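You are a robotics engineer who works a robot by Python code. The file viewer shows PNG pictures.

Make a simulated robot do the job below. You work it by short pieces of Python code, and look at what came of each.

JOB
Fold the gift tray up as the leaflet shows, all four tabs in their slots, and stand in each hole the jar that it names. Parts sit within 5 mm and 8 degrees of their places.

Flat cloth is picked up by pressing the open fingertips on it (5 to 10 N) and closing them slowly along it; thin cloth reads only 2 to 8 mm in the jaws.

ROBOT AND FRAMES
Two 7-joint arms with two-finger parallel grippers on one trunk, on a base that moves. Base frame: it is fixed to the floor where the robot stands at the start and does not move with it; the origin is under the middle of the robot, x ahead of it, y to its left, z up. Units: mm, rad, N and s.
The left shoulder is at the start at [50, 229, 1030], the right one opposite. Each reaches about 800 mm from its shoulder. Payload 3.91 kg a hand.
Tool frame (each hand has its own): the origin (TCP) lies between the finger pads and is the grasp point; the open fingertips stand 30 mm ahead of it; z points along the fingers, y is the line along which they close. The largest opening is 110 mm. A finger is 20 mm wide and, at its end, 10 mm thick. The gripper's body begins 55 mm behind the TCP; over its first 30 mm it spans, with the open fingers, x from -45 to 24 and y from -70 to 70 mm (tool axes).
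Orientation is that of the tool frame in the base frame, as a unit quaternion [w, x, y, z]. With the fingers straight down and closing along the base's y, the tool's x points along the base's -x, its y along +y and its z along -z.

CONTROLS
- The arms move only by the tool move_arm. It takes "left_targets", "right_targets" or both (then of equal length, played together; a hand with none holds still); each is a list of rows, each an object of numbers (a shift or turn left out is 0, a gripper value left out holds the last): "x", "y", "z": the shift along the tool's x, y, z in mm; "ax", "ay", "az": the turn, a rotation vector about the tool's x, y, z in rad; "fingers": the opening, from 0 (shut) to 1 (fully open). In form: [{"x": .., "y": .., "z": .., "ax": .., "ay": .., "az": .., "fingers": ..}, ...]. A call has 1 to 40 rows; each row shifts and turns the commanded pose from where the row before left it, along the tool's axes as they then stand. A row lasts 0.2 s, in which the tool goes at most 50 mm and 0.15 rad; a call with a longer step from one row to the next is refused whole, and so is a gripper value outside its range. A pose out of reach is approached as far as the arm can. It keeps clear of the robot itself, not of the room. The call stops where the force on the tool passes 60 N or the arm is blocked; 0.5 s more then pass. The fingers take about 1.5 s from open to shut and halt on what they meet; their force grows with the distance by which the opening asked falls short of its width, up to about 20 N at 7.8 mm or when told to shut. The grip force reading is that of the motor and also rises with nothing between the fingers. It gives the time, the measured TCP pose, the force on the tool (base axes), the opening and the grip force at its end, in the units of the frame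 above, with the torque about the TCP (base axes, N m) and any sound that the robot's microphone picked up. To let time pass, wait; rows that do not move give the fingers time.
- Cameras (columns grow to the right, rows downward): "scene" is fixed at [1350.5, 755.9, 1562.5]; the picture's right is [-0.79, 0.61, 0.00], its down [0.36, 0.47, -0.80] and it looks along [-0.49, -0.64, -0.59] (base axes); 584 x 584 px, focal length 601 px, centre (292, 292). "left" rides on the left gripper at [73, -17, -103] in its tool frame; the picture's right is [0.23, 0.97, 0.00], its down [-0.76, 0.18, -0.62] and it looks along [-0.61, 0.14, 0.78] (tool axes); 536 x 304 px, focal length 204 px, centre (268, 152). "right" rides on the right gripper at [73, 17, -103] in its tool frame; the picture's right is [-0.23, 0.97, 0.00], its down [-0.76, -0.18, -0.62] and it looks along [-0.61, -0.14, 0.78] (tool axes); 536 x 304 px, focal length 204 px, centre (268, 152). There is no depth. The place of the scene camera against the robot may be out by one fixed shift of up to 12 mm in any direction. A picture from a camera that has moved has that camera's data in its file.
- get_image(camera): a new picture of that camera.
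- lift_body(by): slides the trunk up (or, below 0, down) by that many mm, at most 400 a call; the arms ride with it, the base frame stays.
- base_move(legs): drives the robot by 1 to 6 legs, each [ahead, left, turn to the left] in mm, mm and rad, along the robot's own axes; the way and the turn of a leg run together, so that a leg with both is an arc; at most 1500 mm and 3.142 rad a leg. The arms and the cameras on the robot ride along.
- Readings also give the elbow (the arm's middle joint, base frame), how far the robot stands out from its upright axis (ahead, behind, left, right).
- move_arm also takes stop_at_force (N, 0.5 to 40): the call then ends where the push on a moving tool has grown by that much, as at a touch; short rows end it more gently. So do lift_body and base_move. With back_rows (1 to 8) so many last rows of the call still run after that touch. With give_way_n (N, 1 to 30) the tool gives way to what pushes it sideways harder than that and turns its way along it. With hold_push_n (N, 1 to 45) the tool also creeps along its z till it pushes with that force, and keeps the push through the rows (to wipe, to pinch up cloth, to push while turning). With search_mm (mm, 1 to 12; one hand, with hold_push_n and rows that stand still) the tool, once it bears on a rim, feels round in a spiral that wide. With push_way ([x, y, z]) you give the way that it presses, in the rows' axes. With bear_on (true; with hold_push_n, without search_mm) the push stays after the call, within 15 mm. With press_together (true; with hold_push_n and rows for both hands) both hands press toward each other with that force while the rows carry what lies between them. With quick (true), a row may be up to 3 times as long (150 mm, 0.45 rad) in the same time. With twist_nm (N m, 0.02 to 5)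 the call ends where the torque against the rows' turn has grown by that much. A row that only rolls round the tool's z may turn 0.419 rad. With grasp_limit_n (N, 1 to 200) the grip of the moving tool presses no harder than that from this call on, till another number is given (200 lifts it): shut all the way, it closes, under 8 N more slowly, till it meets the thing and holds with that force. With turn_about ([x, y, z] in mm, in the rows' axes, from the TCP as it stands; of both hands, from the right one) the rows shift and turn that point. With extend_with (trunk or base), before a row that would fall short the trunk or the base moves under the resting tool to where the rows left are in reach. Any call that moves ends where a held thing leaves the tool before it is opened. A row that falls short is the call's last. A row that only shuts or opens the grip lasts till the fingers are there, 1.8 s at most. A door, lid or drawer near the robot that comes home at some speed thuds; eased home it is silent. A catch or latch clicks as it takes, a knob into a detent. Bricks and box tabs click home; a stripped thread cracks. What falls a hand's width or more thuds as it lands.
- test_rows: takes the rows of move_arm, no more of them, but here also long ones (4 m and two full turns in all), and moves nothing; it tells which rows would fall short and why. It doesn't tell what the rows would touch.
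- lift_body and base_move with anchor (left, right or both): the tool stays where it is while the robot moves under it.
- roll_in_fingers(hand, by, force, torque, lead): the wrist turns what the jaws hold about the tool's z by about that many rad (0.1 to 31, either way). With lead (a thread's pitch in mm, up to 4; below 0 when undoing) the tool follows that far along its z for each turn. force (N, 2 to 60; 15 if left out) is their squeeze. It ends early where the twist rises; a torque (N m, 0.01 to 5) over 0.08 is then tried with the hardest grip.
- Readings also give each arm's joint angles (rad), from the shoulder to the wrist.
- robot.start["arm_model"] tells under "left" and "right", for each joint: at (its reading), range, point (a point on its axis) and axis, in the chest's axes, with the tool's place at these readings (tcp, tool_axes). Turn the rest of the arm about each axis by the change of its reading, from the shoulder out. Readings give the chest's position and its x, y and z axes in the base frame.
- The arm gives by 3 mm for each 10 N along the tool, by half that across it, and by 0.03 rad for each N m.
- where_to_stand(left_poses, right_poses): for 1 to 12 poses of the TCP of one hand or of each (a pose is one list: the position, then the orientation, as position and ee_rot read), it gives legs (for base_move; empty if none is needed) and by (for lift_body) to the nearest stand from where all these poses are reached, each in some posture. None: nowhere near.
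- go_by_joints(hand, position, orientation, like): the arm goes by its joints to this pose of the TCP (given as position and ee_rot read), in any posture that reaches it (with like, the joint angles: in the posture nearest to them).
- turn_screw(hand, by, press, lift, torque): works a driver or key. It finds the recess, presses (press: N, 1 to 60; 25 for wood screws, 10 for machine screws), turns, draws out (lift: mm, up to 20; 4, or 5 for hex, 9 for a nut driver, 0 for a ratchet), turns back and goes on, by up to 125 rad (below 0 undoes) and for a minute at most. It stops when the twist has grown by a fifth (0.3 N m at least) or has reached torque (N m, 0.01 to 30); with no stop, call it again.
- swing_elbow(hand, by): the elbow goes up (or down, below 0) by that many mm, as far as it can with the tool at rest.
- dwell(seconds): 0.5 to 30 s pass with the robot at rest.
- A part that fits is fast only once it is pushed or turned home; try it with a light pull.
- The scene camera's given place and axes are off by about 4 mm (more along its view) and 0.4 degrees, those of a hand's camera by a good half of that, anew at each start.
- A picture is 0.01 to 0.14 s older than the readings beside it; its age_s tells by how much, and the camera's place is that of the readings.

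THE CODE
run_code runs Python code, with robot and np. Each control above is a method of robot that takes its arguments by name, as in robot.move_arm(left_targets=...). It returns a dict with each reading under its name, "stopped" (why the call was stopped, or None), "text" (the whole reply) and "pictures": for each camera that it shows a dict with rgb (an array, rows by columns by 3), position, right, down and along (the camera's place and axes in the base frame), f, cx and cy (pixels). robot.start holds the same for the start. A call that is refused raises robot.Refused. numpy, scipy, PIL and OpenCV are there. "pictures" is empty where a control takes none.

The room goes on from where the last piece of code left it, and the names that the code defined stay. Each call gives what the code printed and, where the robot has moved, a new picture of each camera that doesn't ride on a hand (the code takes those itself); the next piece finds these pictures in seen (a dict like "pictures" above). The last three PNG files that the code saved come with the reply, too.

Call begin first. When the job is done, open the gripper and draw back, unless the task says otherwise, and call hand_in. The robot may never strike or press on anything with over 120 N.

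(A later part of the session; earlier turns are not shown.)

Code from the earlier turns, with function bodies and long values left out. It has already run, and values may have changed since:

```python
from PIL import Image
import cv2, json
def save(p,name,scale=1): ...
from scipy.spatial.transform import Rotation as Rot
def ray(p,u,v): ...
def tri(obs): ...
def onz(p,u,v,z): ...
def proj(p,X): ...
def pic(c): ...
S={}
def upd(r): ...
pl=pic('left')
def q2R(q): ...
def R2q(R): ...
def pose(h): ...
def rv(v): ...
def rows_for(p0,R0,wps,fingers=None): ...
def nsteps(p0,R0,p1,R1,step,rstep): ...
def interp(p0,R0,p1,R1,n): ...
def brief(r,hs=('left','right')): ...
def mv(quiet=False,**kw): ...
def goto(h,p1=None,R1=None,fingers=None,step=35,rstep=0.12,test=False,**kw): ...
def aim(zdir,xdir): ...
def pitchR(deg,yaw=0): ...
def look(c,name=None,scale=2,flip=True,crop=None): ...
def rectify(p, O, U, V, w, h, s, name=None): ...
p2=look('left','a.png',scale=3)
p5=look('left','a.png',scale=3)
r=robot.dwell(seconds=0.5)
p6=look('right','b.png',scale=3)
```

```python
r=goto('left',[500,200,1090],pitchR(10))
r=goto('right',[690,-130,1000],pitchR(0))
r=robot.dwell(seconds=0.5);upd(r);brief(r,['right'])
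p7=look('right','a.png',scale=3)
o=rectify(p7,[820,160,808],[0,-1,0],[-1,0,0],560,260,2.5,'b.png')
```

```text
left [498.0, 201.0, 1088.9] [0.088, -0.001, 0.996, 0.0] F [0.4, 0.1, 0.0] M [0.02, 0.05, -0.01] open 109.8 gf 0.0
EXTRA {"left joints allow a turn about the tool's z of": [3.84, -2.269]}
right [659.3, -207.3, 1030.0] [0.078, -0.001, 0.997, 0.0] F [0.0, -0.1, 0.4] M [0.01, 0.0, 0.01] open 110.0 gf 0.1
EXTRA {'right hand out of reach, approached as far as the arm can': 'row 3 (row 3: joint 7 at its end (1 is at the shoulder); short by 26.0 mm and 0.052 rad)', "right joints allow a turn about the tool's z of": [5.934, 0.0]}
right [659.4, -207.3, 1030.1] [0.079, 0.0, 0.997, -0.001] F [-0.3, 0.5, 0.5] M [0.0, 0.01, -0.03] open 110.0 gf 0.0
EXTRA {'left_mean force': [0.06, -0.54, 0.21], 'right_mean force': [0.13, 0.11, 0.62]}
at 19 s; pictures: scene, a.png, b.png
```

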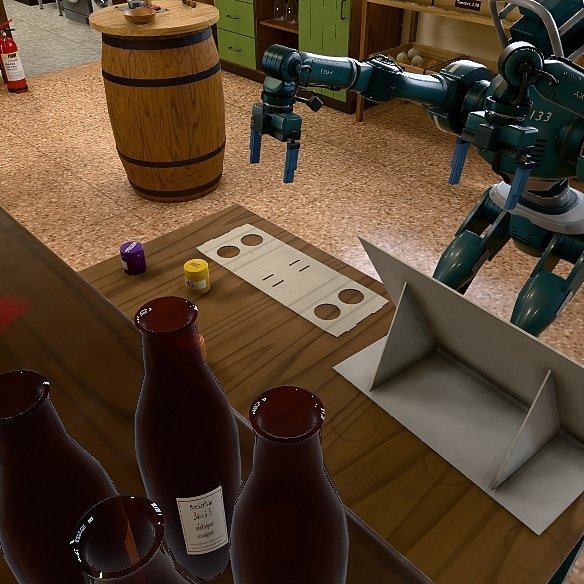

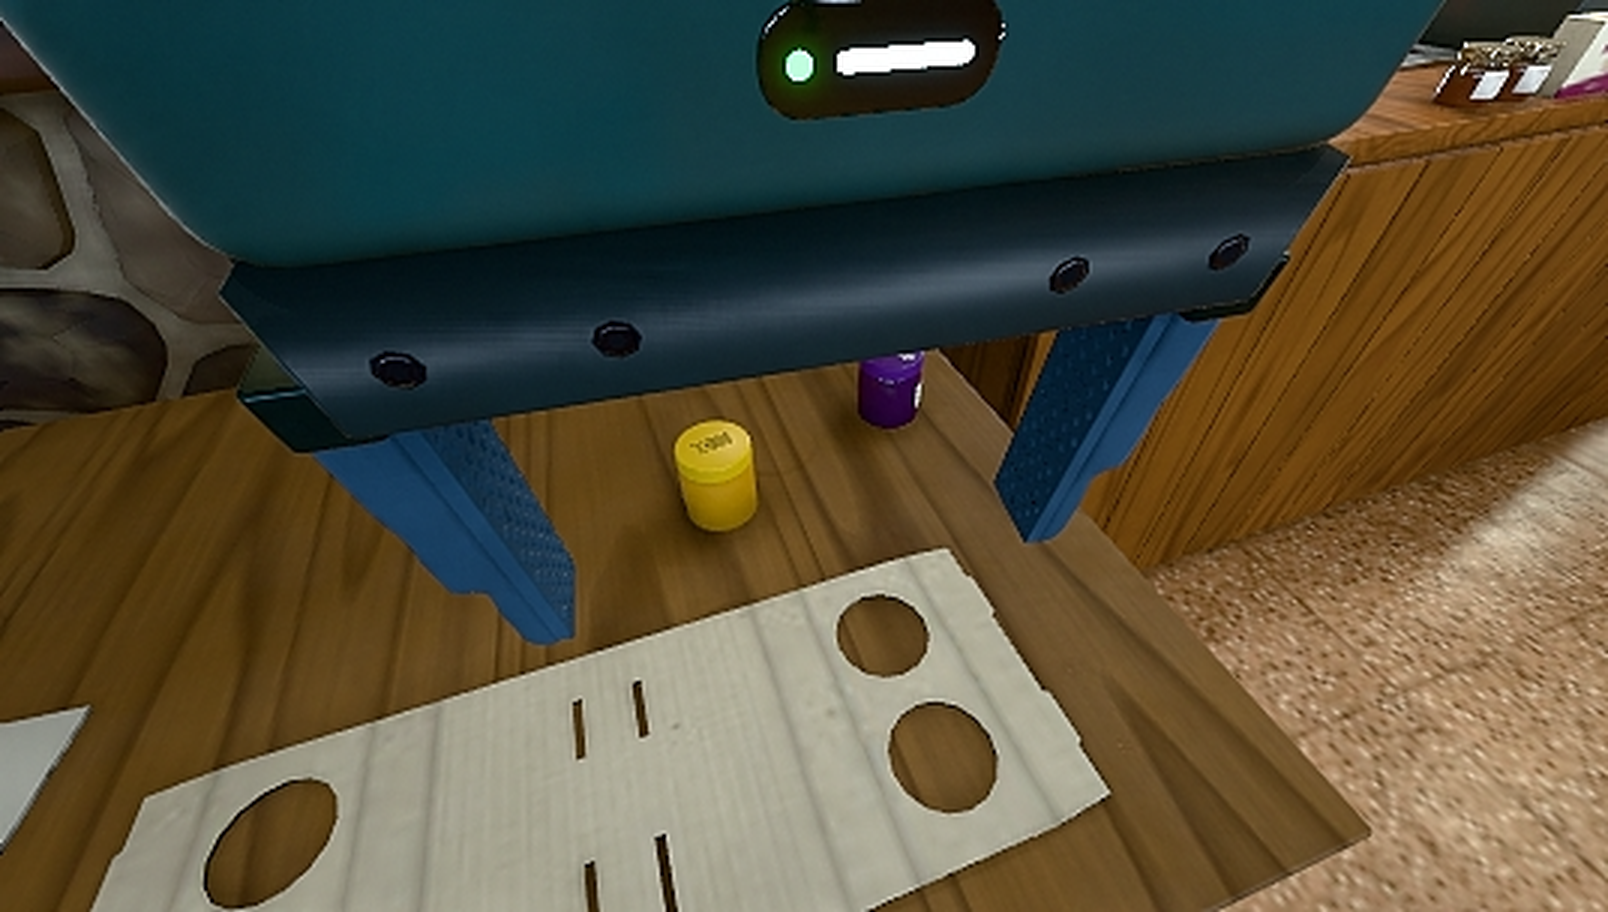

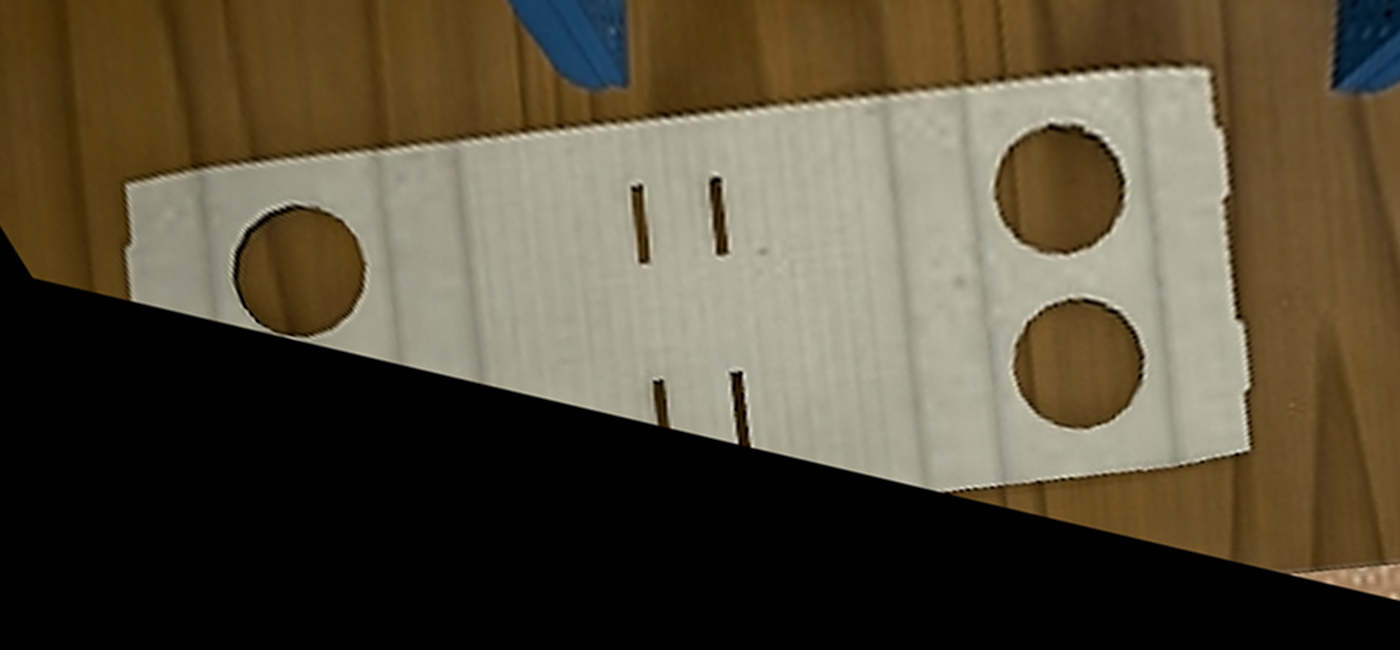

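```python
from scipy.optimize import least_squares
AM=robot.start['arm_model']
def fk_chest(h,q):
    m=AM[h];R=np.eye(3);t=np.zeros(3);pts=[]
    for i in range(7):
        a=np.array(m['axis'][i]);a=a/np.linalg.norm(a);p=np.array(m['point'][i])
        pts.append(R@p+t)
        Ri=rv(a*(q[i]-m['at'][i]))
        t=R@(p-Ri@p)+t;R=R@Ri
    return R@np.array(m['tcp'])+t,R@np.array(m['tool_axes']).T,np.array(pts)
def chest(): return np.array(S['chest position'],float),np.array(S['chest axes'],float).T
def fk(h,q,ch=None):
    c,C=ch or chest();p,R,pts=fk_chest(h,q)
    return c+C@p,C@R,c+pts@C.T
for h in('left','right'):
    p,R,pts=fk(h,S[h+'_joint angles']);print(h,p,S[h+'_position'],np.round(R2q(R),3),S[h+'_joint angles'],pts[3],S[h+'_elbow'])
print(S['chest position'],S['stands out'],S['robot x, y, heading'])
r=goto('right',[450,-260,1080],pitchR(0))
r=goto('left',[400,200,1080],pitchR(-25))
p8=look('left','a.png',scale=2)
print(S['stands out'])
```

```text
left [ 498.69040321  200.77056717 1089.03860885] [499.3, 200.2, 1089.0] [0.087 0.001 0.996 0.001] [2.103, 0.642, -1.552, 1.428, 1.827, -1.841, 0.822] [ 273.77574385  398.48510846 1156.64408542] [272.8, 399.4, 1155.6]
right [ 658.96966856 -206.72983266 1029.2723581 ] [659.4, -207.3, 1030.1] [ 0.079  0.001  0.997 -0.   ] [1.901, 0.058, -1.667, 0.194, -1.454, 1.723, -3.004] [ 344.16996775 -227.19233344 1123.19176659] [343.3, -227.4, 1124.8]
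[-0.3, -0.1, 1024.3] [694.0, 295.0, 462.0, 295.0] [-0.7, 1.7, 0.002]
right [449.0, -259.8, 1078.2] [0.002, 0.0, 1.0, 0.0] F [0.4, -0.6, 0.2] M [-0.02, 0.03, 0.0] open 110.0 gf 0.1
EXTRA {"right joints allow a turn about the tool's z of": [5.585, -0.524]}
left [399.9, 201.6, 1082.9] [-0.219, -0.001, 0.976, -0.001] F [0.0, 1.0, 0.7] M [0.0, 0.01, 0.01] open 109.8 gf 0.1
EXTRA {"left joints allow a turn about the tool's z of": [3.665, -2.443]}
[539.0, 295.0, 460.0, 506.0]
at 23 s; pictures: scene, a.png
```

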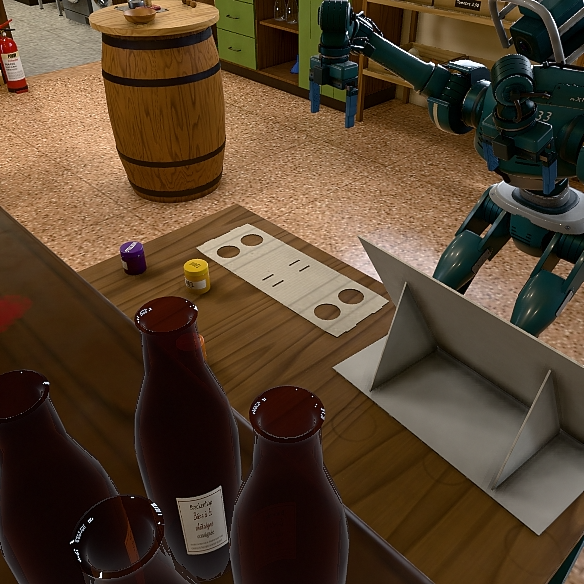

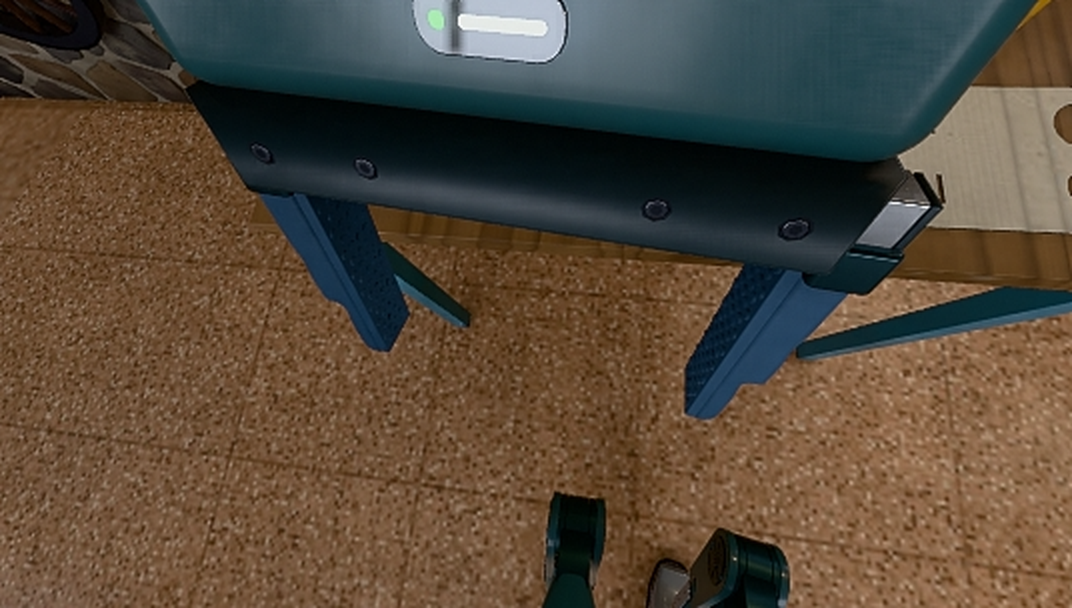

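```python
def uf(U,V,s=3): return 536-U/s,304-V/s
def rectify(p,O,U,V,w,h,s,name=None):
    xs,ys=np.meshgrid((np.arange(int(w*s))+.5)/s,(np.arange(int(h*s))+.5)/s)
    X=np.array(O)+xs[...,None]*np.array(U)+ys[...,None]*np.array(V)
    uv=(proj(p,X)-0.5).astype(np.float32)
    out=cv2.remap(p['rgb'],uv[...,0],uv[...,1],cv2.INTER_CUBIC)
    if name: Image.fromarray(out).save(name)
    return out
print('table corner',onz(p7,*uf(1368,830),806),onz(p7,*uf(1225,905),806))
print('edge L',onz(pl,2/2,57/2,806),onz(pl,585/2,137/2,806),onz(pl,1065/2,211/2,806))
print('legs',onz(p8,*uf(468,322,2),0),onz(p8,*uf(800,352,2),0))
for z in (300,450,600): print('knees',onz(p8,*uf(578,495,2),z),onz(p8,*uf(750,535,2),z))
print('far edge',onz(p5,*uf(620,418),806),onz(p5,*uf(1240,497),806))
print('red',tri([(p2,*uf(1443,712)),(p6,*uf(743,383))]))
```

```text
table corner [ 601.55111243 -440.72127201  806.        ] [ 592.37659017 -360.98808458  806.        ]
edge L [ 579.40791685 -278.78124113  806.        ] [537.05726244 142.6382533  806.        ] [499.96332009 580.75402927 806.        ]
legs [549.27533774 557.85578882   0.        ] [ 642.15724707 -396.69338053    0.        ]
knees [198.61522963 151.46489631 300.        ] [ 202.23920836 -183.74486893  300.        ]
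knees [227.9375107  157.19665443 450.        ] [ 230.96175773 -122.53929707  450.        ]
knees [257.25979176 162.92841254 600.        ] [259.68430709 -61.3337252  600.        ]
far edge [1113.99737065  326.02636367  806.        ] [1187.30227525 -381.62668848  806.        ]
red (array([1121.05487489, -284.807383  ,  807.01071019]), [1.7, 1.7])
at 23 s; pictures: none, as the robot has not moved
```

```python
r=goto('left',[420,200,1120],pitchR(20))
r=robot.base_move(legs=[[110,-170,0],[0,0,0.097]]);upd(r);brief(r)
print(S['robot x, y, heading'],S['stands out'],S['chest position'],S['chest axes'])
r=robot.lift_body(by=120);upd(r);brief(r)
print(goto('left',[800,60,1200],pitchR(35,25),test=True))
```

```text
left [420.2, 200.8, 1118.9] [0.172, 0.0, 0.985, -0.001] F [0.5, 0.9, -0.2] M [0.0, 0.0, -0.01] open 109.8 gf 0.0
EXTRA {"left joints allow a turn about the tool's z of": [4.014, -2.269]}
left [505.0, 83.0, 1119.1] [0.175, -0.052, 0.983, 0.01] F [0.0, 1.2, 0.3] M [0.0, 0.01, -0.03] open 109.8 gf 0.0
right [583.7, -371.2, 1076.8] [0.0, -0.053, 0.999, 0.0] F [-0.7, 0.1, 0.0] M [0.0, -0.02, 0.01] open 110.0 gf 0.1
[109.1, -159.9, 0.104] [498.0, 295.0, 502.0, 506.0] [108.3, -161.1, 1025.1] [[0.9943, 0.1064, -0.0001], [-0.1064, 0.9943, 0.0001], [0.0001, -0.0001, 1.0]]
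left [504.6, 82.5, 1237.3] [0.175, -0.052, 0.983, 0.01] F [0.0, 0.3, -0.1] M [-0.01, -0.03, 0.01] open 109.8 gf 0.1
right [582.5, -370.8, 1196.6] [0.0, -0.053, 0.999, 0.0] F [-0.2, -0.4, -0.8] M [-0.04, -0.02, -0.02] open 110.0 gf 0.1
every row is in reach
at 29 s; pictures: scene
```

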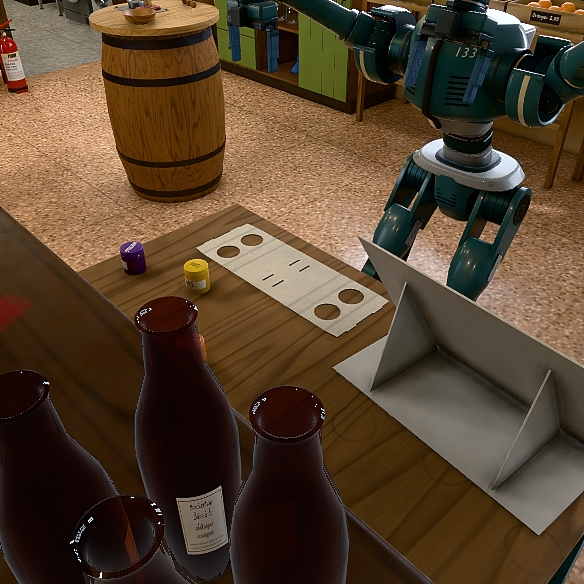

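```python
r=goto('left',[810,60,1200],pitchR(30,25))
p9=look('left','a.png',scale=3)
o=rectify(p9,[1250,700,807],[0,-1,0],[-1,0,0],1200,750,1,'b.png')
```

```text
left [784.3, 63.7, 1203.0] [0.246, -0.195, 0.948, 0.053] F [0.2, 0.0, -0.2] M [0.0, -0.01, -0.04] open 109.8 gf 0.1
EXTRA {'left hand out of reach, approached as far as the arm can': 'row 9 (row 9: the arm is stretched; short by 25.0 mm and 0.035 rad)', "left joints allow a turn about the tool's z of": [3.491, -2.443]}
at 32 s; pictures: scene, a.png, b.png
```

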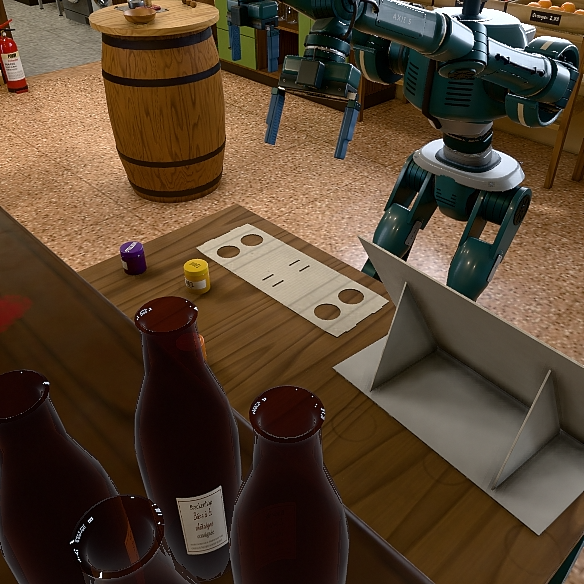

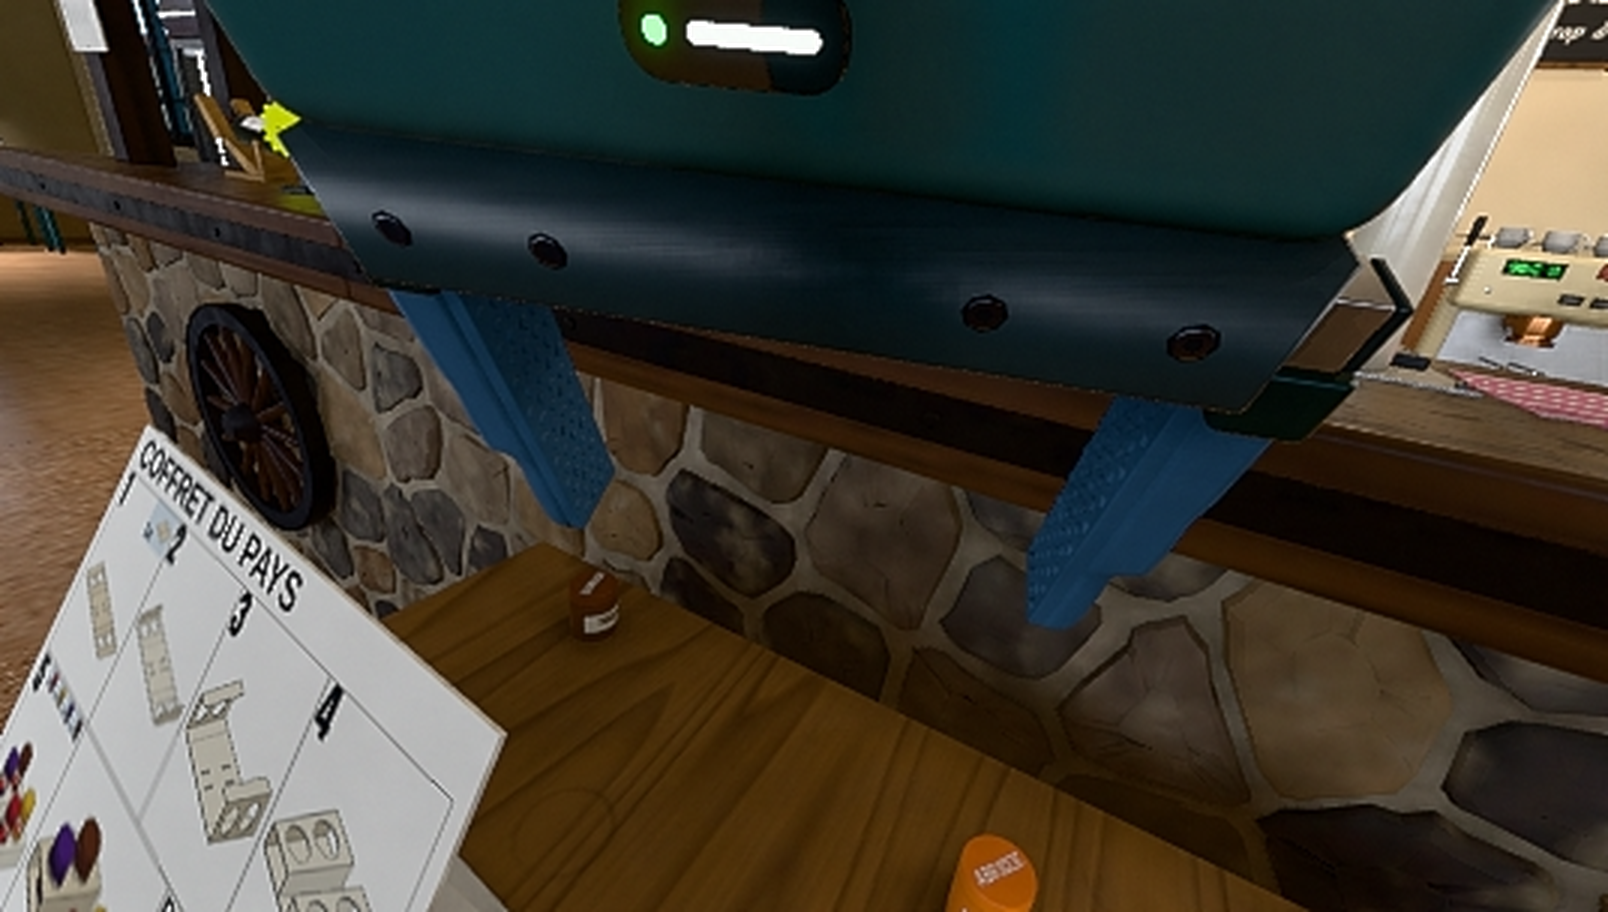

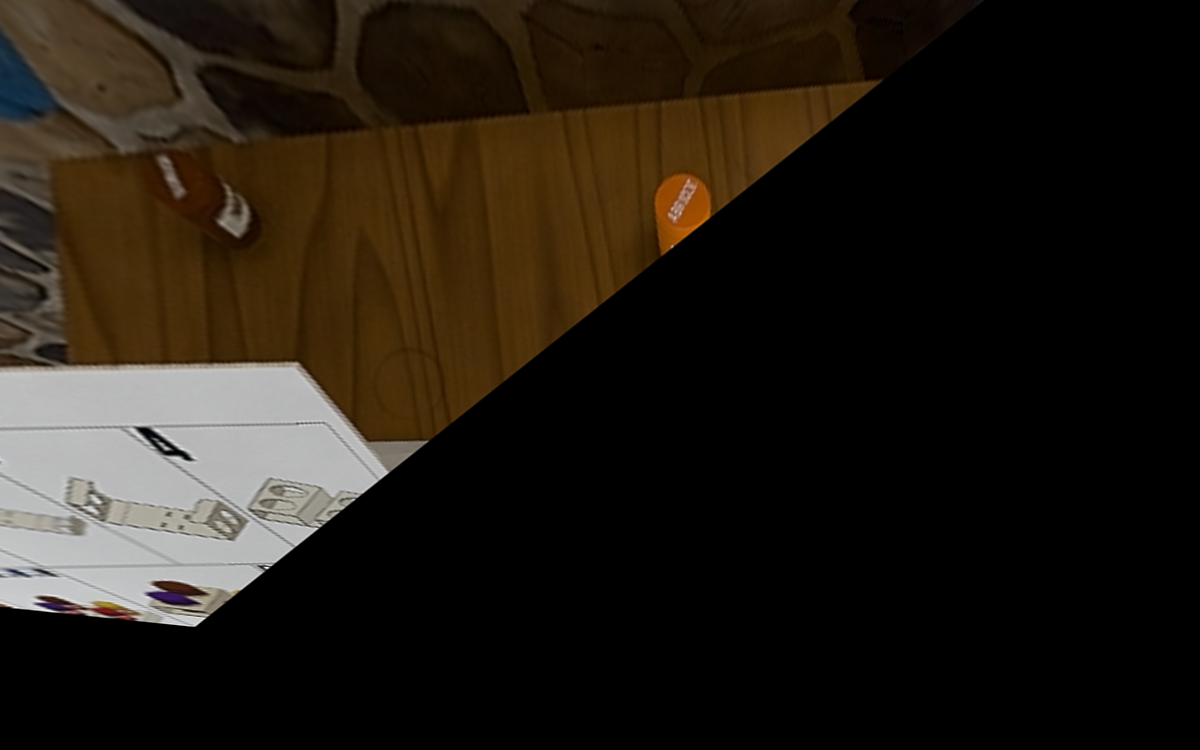

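```python
TH=0.099
RT=rv([0,0,TH]);OT=np.array([570,-126,0.])
def W(a,b,z): return OT+RT@np.array([a,b,z],float)
def T(X): return RT.T@(np.array(X,float)-OT)
def pR(deg,yaw=0): return RT@pitchR(deg,yaw)
def trect(p,z,a0=230,b0=260,w=520,h=260,s=2.5,name='b.png'):
    return rectify(p,W(a0,b0,z),-RT[:,1],-RT[:,0],w,h,s,name)
r=goto('left',W(20,150,1150),pR(10))
r=robot.lift_body(by=-120);upd(r)
r=goto('left',W(85,100,960),pR(-5))
r=robot.dwell(seconds=0.5);upd(r);brief(r)
pa=look('left','a.png',scale=3)
o=trect(pa,808)
```

```text
left [576.4, 25.1, 1150.9] [0.089, -0.051, 0.995, 0.004] F [-0.1, 0.3, 0.2] M [-0.01, 0.02, 0.02] open 109.8 gf 0.1
EXTRA {"left joints allow a turn about the tool's z of": [4.014, -2.269]}
left [643.6, -19.0, 960.9] [-0.04, -0.05, 0.998, -0.001] F [0.3, 0.3, 0.9] M [0.0, -0.05, -0.01] open 109.8 gf 0.0
EXTRA {"left joints allow a turn about the tool's z of": [3.84, -2.443]}
left [643.9, -19.3, 960.6] [-0.04, -0.05, 0.998, -0.002] F [0.6, 0.2, -1.2] M [0.01, 0.0, 0.02] open 109.8 gf 0.1
right [582.0, -371.9, 1078.2] [0.0, -0.053, 0.999, 0.0] F [-0.1, 0.0, 0.0] M [-0.01, 0.02, 0.04] open 110.0 gf 0.0
EXTRA {'left_mean force': [0.54, 0.19, 0.02], 'right_mean force': [-0.04, 0.32, 0.01]}
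at 38 s; pictures: scene, a.png, b.png
```

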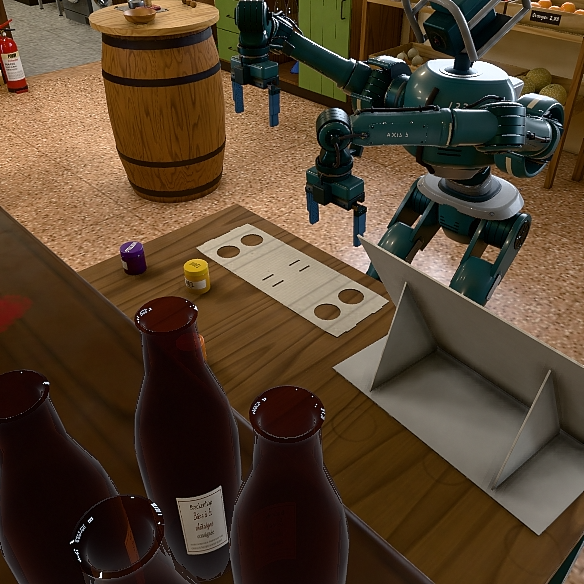

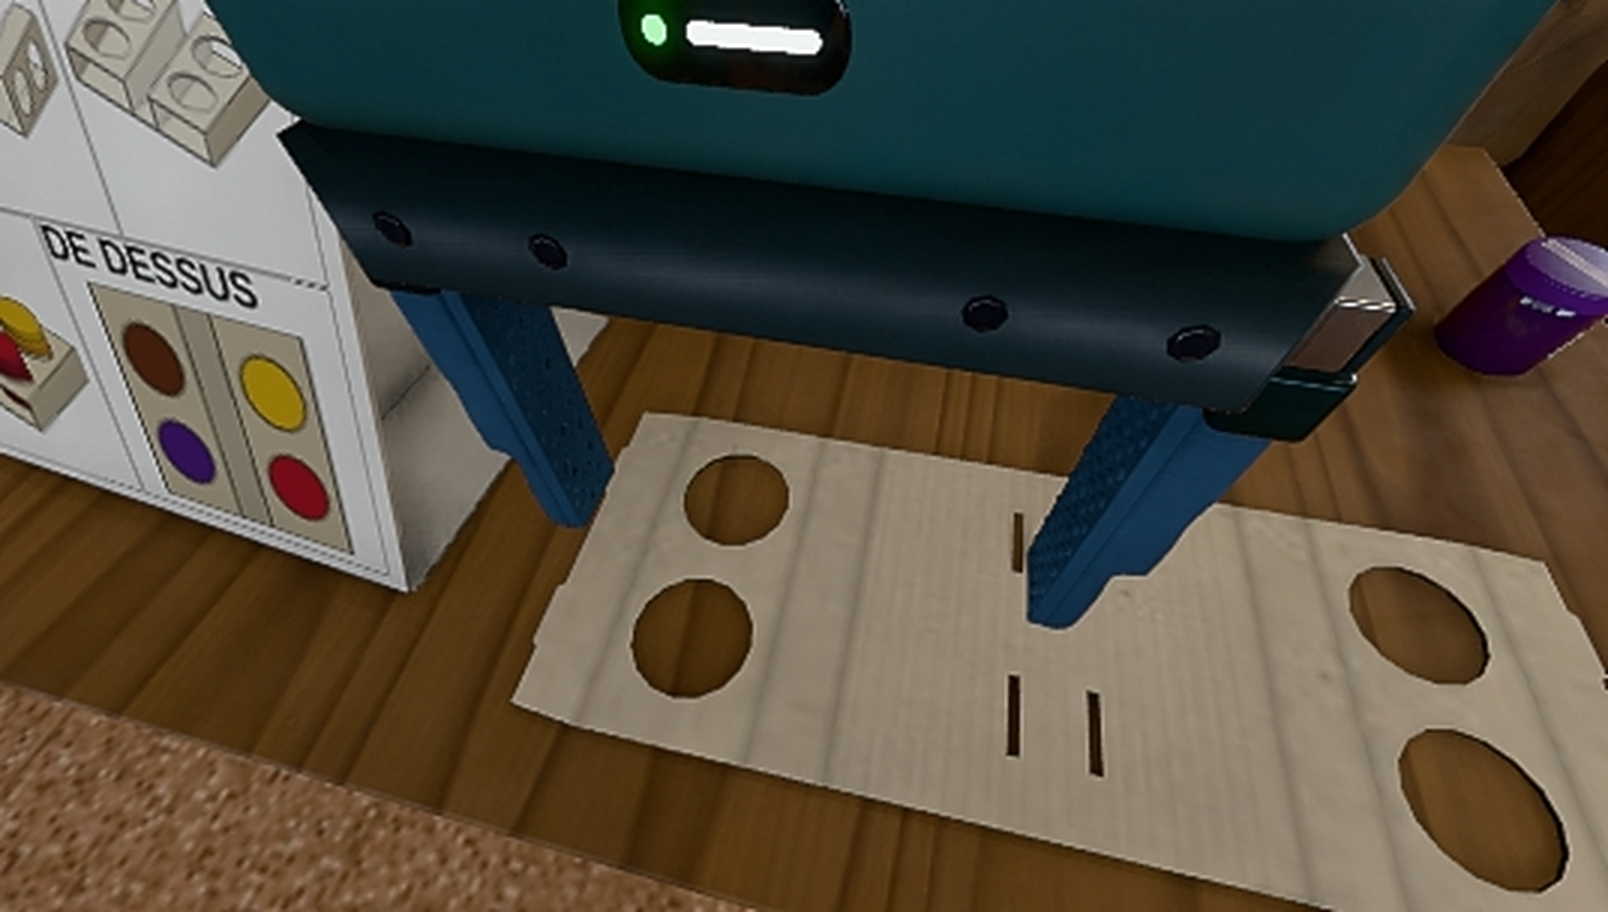

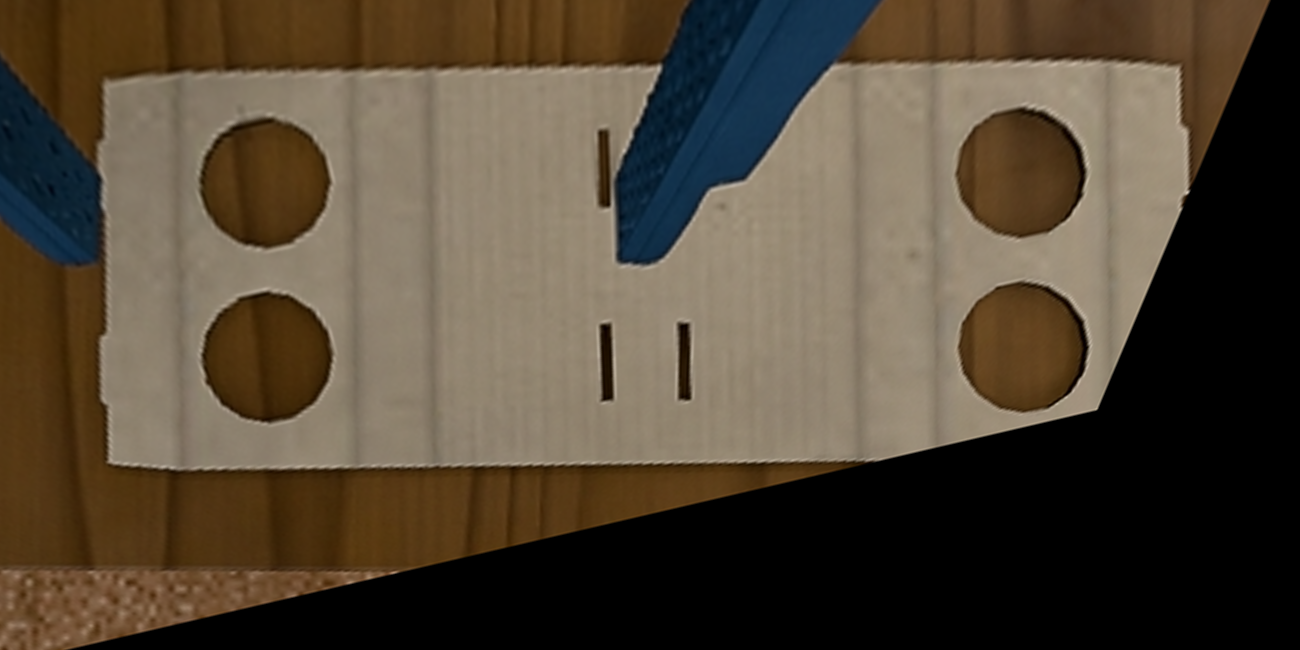

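```python
LO={h:np.array(AM[h]['range'])[:,0] for h in AM};HI={h:np.array(AM[h]['range'])[:,1] for h in AM}
def ik(h,p,R,q0,ch=None,w=0.02,m=0.03):
    q0=np.clip(q0,LO[h]+m+1e-3,HI[h]-m-1e-3)
    def f(q):
        pp,RR,_=fk(h,q,ch)
        return np.r_[(pp-p)/100,Rot.from_matrix(R.T@RR).as_rotvec(),w*(q-q0)]
    s=least_squares(f,q0,bounds=(LO[h]+m,HI[h]-m),max_nfev=40)
    e=f(s.x);return s.x,np.linalg.norm(e[:3])*100,np.linalg.norm(e[3:6])
def iks(h,p,R,n=20,ch=None,seed=0):
    rng=np.random.default_rng(seed);out=[]
    for i in range(n):
        q,e1,e2=ik(h,p,R,rng.uniform(LO[h],HI[h]),ch,w=0.002)
        if e1<1 and e2<0.01: out.append(q)
    return out
LA,LB,LC,LG=85.,31.4,69.3,16.
def chain(A,B,C,g=LG):
    a=np.radians([A,A+B,A+B+C]);d=np.stack([np.cos(a),np.sin(a)],1)
    return np.array([LA,0])+LB*d[0]+LC*d[1]+g*d[2],A+B+C
def foldpose(side,A,B,C,cam=+1,a=-34,b0=0,z0=807,g=LG):
    # side -1 right, +1 left ; cam=+1: camera toward the middle at the start
    (s,z),ang=chain(A,B,C,g)
    R=rv([side*np.radians(ang),0,0])@aim([1,0,0],[0,-side*cam,0])
    return W(a,b0+side*s,z0+z),RT@R
path=[(0,0,c) for c in(0,30,60,90)]+[(0,b,90) for b in(30,60,90)]+[(a,90,90) for a in(30,60,90)]
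np.set_printoptions(precision=2,suppress=True,linewidth=160)
for cam in(1,-1):
    print('cam',cam)
    for q in iks('right',*foldpose(-1,0,0,0,cam),n=14):
        q0=q.copy();es=[]
        for k in path:
            q,e1,e2=ik('right',*foldpose(-1,*k,cam),q);es.append(int(e1<2 and e2<.02))
        print(q0,T(fk('right',q0)[2][3]).round(),'->',q,es)
```

```text
cam 1
[ 1.19  1.   -2.11  2.29  2.34  1.55  0.44] [-244. -466.  948.] -> [ 1.64  0.09 -2.54  2.11  2.83  1.9  -2.97] [1, 1, 1, 1, 1, 1, 1, 0, 0, 0]
[-0.4   0.09 -0.1   2.29 -0.4  -0.35  1.99] [-512. -244.  733.] -> [ 0.54  0.38 -1.37  2.09 -0.94 -1.51 -1.78] [1, 1, 1, 1, 1, 1, 1, 1, 1, 1]
[-0.41 -0.18  0.04  2.29 -2.83  0.33 -2.02] [-514. -162.  737.] -> [ 2.01 -0.37 -2.54  2.15 -2.47  1.8  -2.97] [1, 1, 0, 0, 0, 0, 0, 1, 1, 0]
[-0.4  -0.28  0.09  2.29 -2.62  0.38 -2.29] [-509. -132.  743.] -> [ 2.01 -0.37 -2.54  2.15 -2.47  1.8  -2.97] [1, 1, 0, 0, 0, 0, 0, 1, 1, 0]
[-0.4  -0.27  0.09  2.29 -2.63  0.37 -2.27] [-510. -135.  742.] -> [ 2.01 -0.37 -2.54  2.15 -2.47  1.8  -2.97] [1, 1, 0, 0, 0, 0, 0, 1, 1, 0]
[ 0.99  1.05 -1.89  2.29 -0.85 -1.46 -2.78] [-269. -474.  926.] -> [ 2.01 -0.37 -2.54  2.15 -2.47  1.8  -2.97] [1, 0, 0, 0, 0, 0, 0, 0, 1, 0]
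[ 0.83  1.06 -1.7   2.29 -0.87 -1.4  -2.84] [-288. -477.  910.] -> [ 2.01 -0.37 -2.54  2.15 -2.47  1.8  -2.97] [1, 0, 0, 0, 0, 0, 0, 0, 1, 0]
[-0.39  0.16 -0.13  2.29  2.6   0.38 -0.96] [-509. -265.  735.] -> [ 1.64  0.09 -2.54  2.11  2.83  1.9  -2.97] [1, 1, 1, 1, 1, 1, 1, 0, 0, 0]
[-0.41 -0.18  0.04  2.29 -2.83  0.33 -2.02] [-514. -162.  737.] -> [ 2.01 -0.37 -2.54  2.15 -2.47  1.8  -2.97] [1, 1, 0, 0, 0, 0, 0, 1, 1, 0]
[-0.18  0.72 -0.53  2.29 -0.96 -0.83  2.97] [-436. -414.  787.] -> [ 0.89  0.39 -1.7   2.09 -0.74 -1.76 -1.56] [1, 1, 1, 1, 1, 1, 1, 1, 1, 1]
[-0.41 -0.18  0.04  2.29 -2.83  0.33 -2.02] [-514. -162.  737.] -> [ 2.01 -0.37 -2.54  2.15 -2.47  1.8  -2.97] [1, 1, 0, 0, 0, 0, 0, 1, 1, 0]
cam -1
[ 1.44  0.87 -2.41  2.29  2.43  1.69 -2.56] [-204. -444.  984.] -> [ 2.01 -0.37 -2.54  2.15  0.68 -1.8  -2.97] [1, 0, 0, 0, 0, 0, 0, 1, 1, 0]
[-0.23  0.66 -0.46  2.29 -0.95 -0.77 -0.23] [-448. -400.  777.] -> [ 2.01 -0.37 -2.54  2.15  0.68 -1.8  -2.97] [1, 1, 1, 1, 1, 1, 1, 0, 1, 0]
[-0.39 -0.37  0.14  2.29 -2.48  0.43  0.66] [-504. -107.  750.] -> [-0.1   0.24 -0.44  2.21 -2.83  0.5  -2.97] [1, 1, 1, 1, 0, 0, 0, 0, 0, 0]
[-0.39 -0.37  0.14  2.29 -2.48  0.43  0.66] [-504. -107.  750.] -> [-0.1   0.24 -0.44  2.21 -2.83  0.5  -2.97] [1, 1, 1, 1, 0, 0, 0, 0, 0, 0]
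[-0.39 -0.37  0.14  2.29  0.66 -0.43 -2.49] [-504. -107.  750.] -> [ 2.01 -0.37 -2.54  2.15  0.68 -1.8  -2.97] [1, 1, 1, 1, 1, 1, 1, 0, 1, 0]
[ 0.44  1.05 -1.27  2.29 -0.92 -1.25  0.18] [-331. -475.  873.] -> [ 2.01 -0.37 -2.54  2.15  0.68 -1.8  -2.97] [1, 1, 1, 1, 1, 1, 1, 0, 1, 0]
[-0.41 -0.18  0.04  2.29 -2.83  0.33  1.13] [-514. -162.  737.] -> [-0.1   0.24 -0.44  2.21 -2.83  0.5  -2.97] [1, 1, 1, 1, 0, 0, 0, 0, 0, 0]
at 38 s; pictures: none, as the robot has not moved
```

```python
def settle(t=0.5):
    r=robot.dwell(seconds=t);upd(r);return r
def fine(h,p,R=None,fingers=None,tol=0.6,n=2,**kw):
    r=goto(h,p,R,fingers=fingers,quiet=True,**kw)
    for i in range(n):
        if r.get('stopped'): break
        settle()
        p0,R0=pose(h)
        if np.linalg.norm(p0-p)<tol and (R is None or Rot.from_matrix(R0.T@R).magnitude()<0.004): break
        r=goto(h,p,R,quiet=True)
    st(h)
    for k in r:
        if 'reach' in k: print(k,r[k])
    return r
def st(h):
    p,R=pose(h)
    print(h,'T',T(p).round(1),'F',(RT.T@np.array(S[h+'_force'])).round(1),'M',(RT.T@np.array(S[h+'_moment'])).round(2),'open',S[h+'_opening'],'gf',S[h+'_gripper_force'],'q',np.round(S[h+'_joint angles'],2))
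def rel(h,d,step=10,fingers=None,**kw):
    p0,R0=pose(h)
    return goto(h,p0+RT@np.array(d,float),None,fingers=fingers,step=step,quiet=True,**kw)
def grip(h,f,**kw):
    return mv(quiet=True,**{h+'_targets':[dict(fingers=float(f))]},**kw)
RH_L=pR(0,-90)
print(goto('left',W(22,45,870),RH_L,test=True))
r=fine('left',W(22,45,855),RH_L,fingers=0)
r=rel('left',[0,0,-30],step=1.5,stop_at_force=3);st('left')
r=settle(1);st('left');print(r['left_mean force'])
r=rel('left',[0,0,15])
r=fine('left',W(122,45,848),RH_L)
r=rel('left',[0,0,-20],step=1.5,stop_at_force=3);st('left')
r=settle(1);st('left');print(r['left_mean force'])
r=rel('left',[0,0,15])
```

```text
every row is in reach
left T [ 22.6  44.1 854.2] F [ 0.1 -0.4 -0.2] M [-0.02 -0.03 -0.02] open 0.0 gf 15.8 q [ 1.83  0.26 -1.86  1.47  1.84 -1.38 -0.43]
left [586.6, -79.2, 830.3] [0.002, 0.671, 0.741, 0.0] F [0.4, 0.2, 1.1] M [0.02, -0.02, 0.0] open 0.0 gf 16.2
STOPPED: stopped in row 20 (left hand): the force on the tool changed by as much as was asked; the commanded pose now lies on the row's line, as far along as the tool got
EXTRA {"left joints allow a turn about the tool's z of": [2.443, -3.665], 'stopped in row 20 (left hand)': "the force on the tool changed by as much as was asked; the commanded pose now lies on the row's line, as far along as the tool got"}
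left T [ 21.1  44.9 830.3] F [0.4 0.2 1.1] M [ 0.02 -0.02  0.  ] open 0.0 gf 16.2 q [ 1.8   0.26 -1.9   1.48  1.82 -1.33 -0.42]
left T [ 21.1  45.  830.3] F [ 0.4 -0.5 -0.4] M [-0.01  0.02  0.01] open 0.0 gf 15.7 q [ 1.8   0.26 -1.9   1.48  1.82 -1.33 -0.42]
[0.11, 0.18, -0.07]
left T [122.7  46.2 849.1] F [-0.1  1.  -0.8] M [ 0.04  0.02 -0.02] open 0.0 gf 15.7 q [ 1.72  0.05 -1.85  0.86  1.87 -1.46 -0.81]
left [686.1, -68.9, 833.8] [0.002, 0.674, 0.738, 0.0] F [-0.5, 0.3, 0.6] M [0.0, -0.01, -0.01] open 0.0 gf 15.9
STOPPED: stopped in row 14 (left hand): the force on the tool changed by as much as was asked; the commanded pose now lies on the row's line, as far along as the tool got
EXTRA {"left joints allow a turn about the tool's z of": [2.094, -3.84], 'stopped in row 14 (left hand)': "the force on the tool changed by as much as was asked; the commanded pose now lies on the row's line, as far along as the tool got"}
left T [121.2  45.3 833.8] F [-0.5  0.3  0.6] M [-0.   -0.01 -0.01] open 0.0 gf 15.9 q [ 1.7   0.05 -1.85  0.86  1.85 -1.44 -0.81]
left T [121.3  45.3 833.8] F [ 0.  -0.6  0.2] M [ 0.03 -0.02 -0.01] open 0.0 gf 15.9 q [ 1.7   0.05 -1.85  0.86  1.85 -1.44 -0.81]
[-0.18, 0.01, 0.33]
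at 57 s; pictures: scene
```

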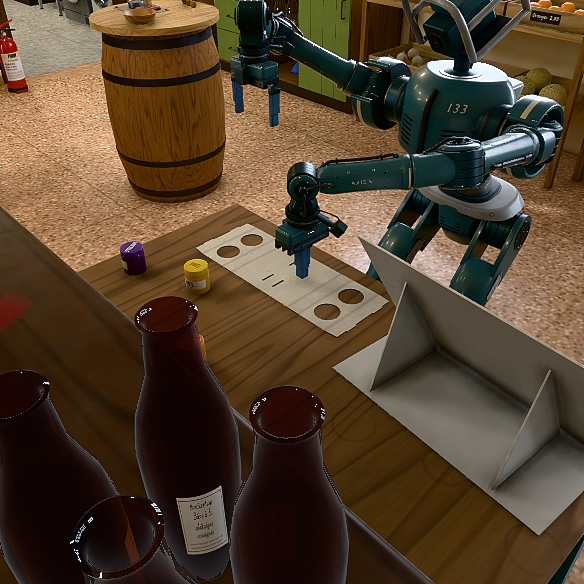

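```python
def mf(h,t=0.6):
    r=settle(t);return RT.T@np.array(r[h+'_mean force'])
def rawrel(h,d,n=1,fingers=None,**kw):
    p0,R0=pose(h);dd=R0.T@(RT@np.array(d,float))/n
    row=dict(x=float(dd[0]),y=float(dd[1]),z=float(dd[2]))
    if fingers is not None: row['fingers']=fingers
    return mv(quiet=True,**{h+'_targets':[row]*n},**kw)
r=fine('left',W(122,45,860),RH_L,fingers=0.8)
r=grip('left',0.8)
pb=look('left','a.png',scale=3)
r=fine('left',W(122,45,838),RH_L)
for i in range(9):
    rawrel('left',[0,0,-1]);F=mf('left');print(T(pose('left')[0]),F)
    if F[2]>6:break
pc=look('left','b.png',scale=3)
```

```text
left T [122.5  43.8 861.3] F [0.7 0.2 0.2] M [-0.03  0.01  0.02] open 88.6 gf 0.1 q [ 1.73  0.04 -1.82  0.84  1.85 -1.5  -0.81]
left T [121.3  45.3 838. ] F [0.9 0.7 0.5] M [0.04 0.01 0.02] open 88.6 gf 0.0 q [ 1.69  0.05 -1.83  0.86  1.83 -1.47 -0.8 ]
[121.78  46.39 837.6 ] [-0.38 -0.26 -0.02]
[121.78  46.39 837.6 ] [-0.05  0.21  0.45]
[123.19  46.45 837.7 ] [-0.1   0.07 -0.24]
[123.3   46.54 835.  ] [0.09 0.17 0.33]
[122.79  46.39 833.5 ] [-0.01  0.01 -0.39]
[123.86  47.09 833.5 ] [ 0.01  0.24 -0.14]
[123.85  46.99 833.3 ] [0.32 0.16 1.51]
[123.85  46.99 833.3 ] [ 0.73 -0.13  2.17]
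[123.75  47.   833.2 ] [1.39 0.78 4.18]
at 73 s; pictures: scene, a.png, b.png
```

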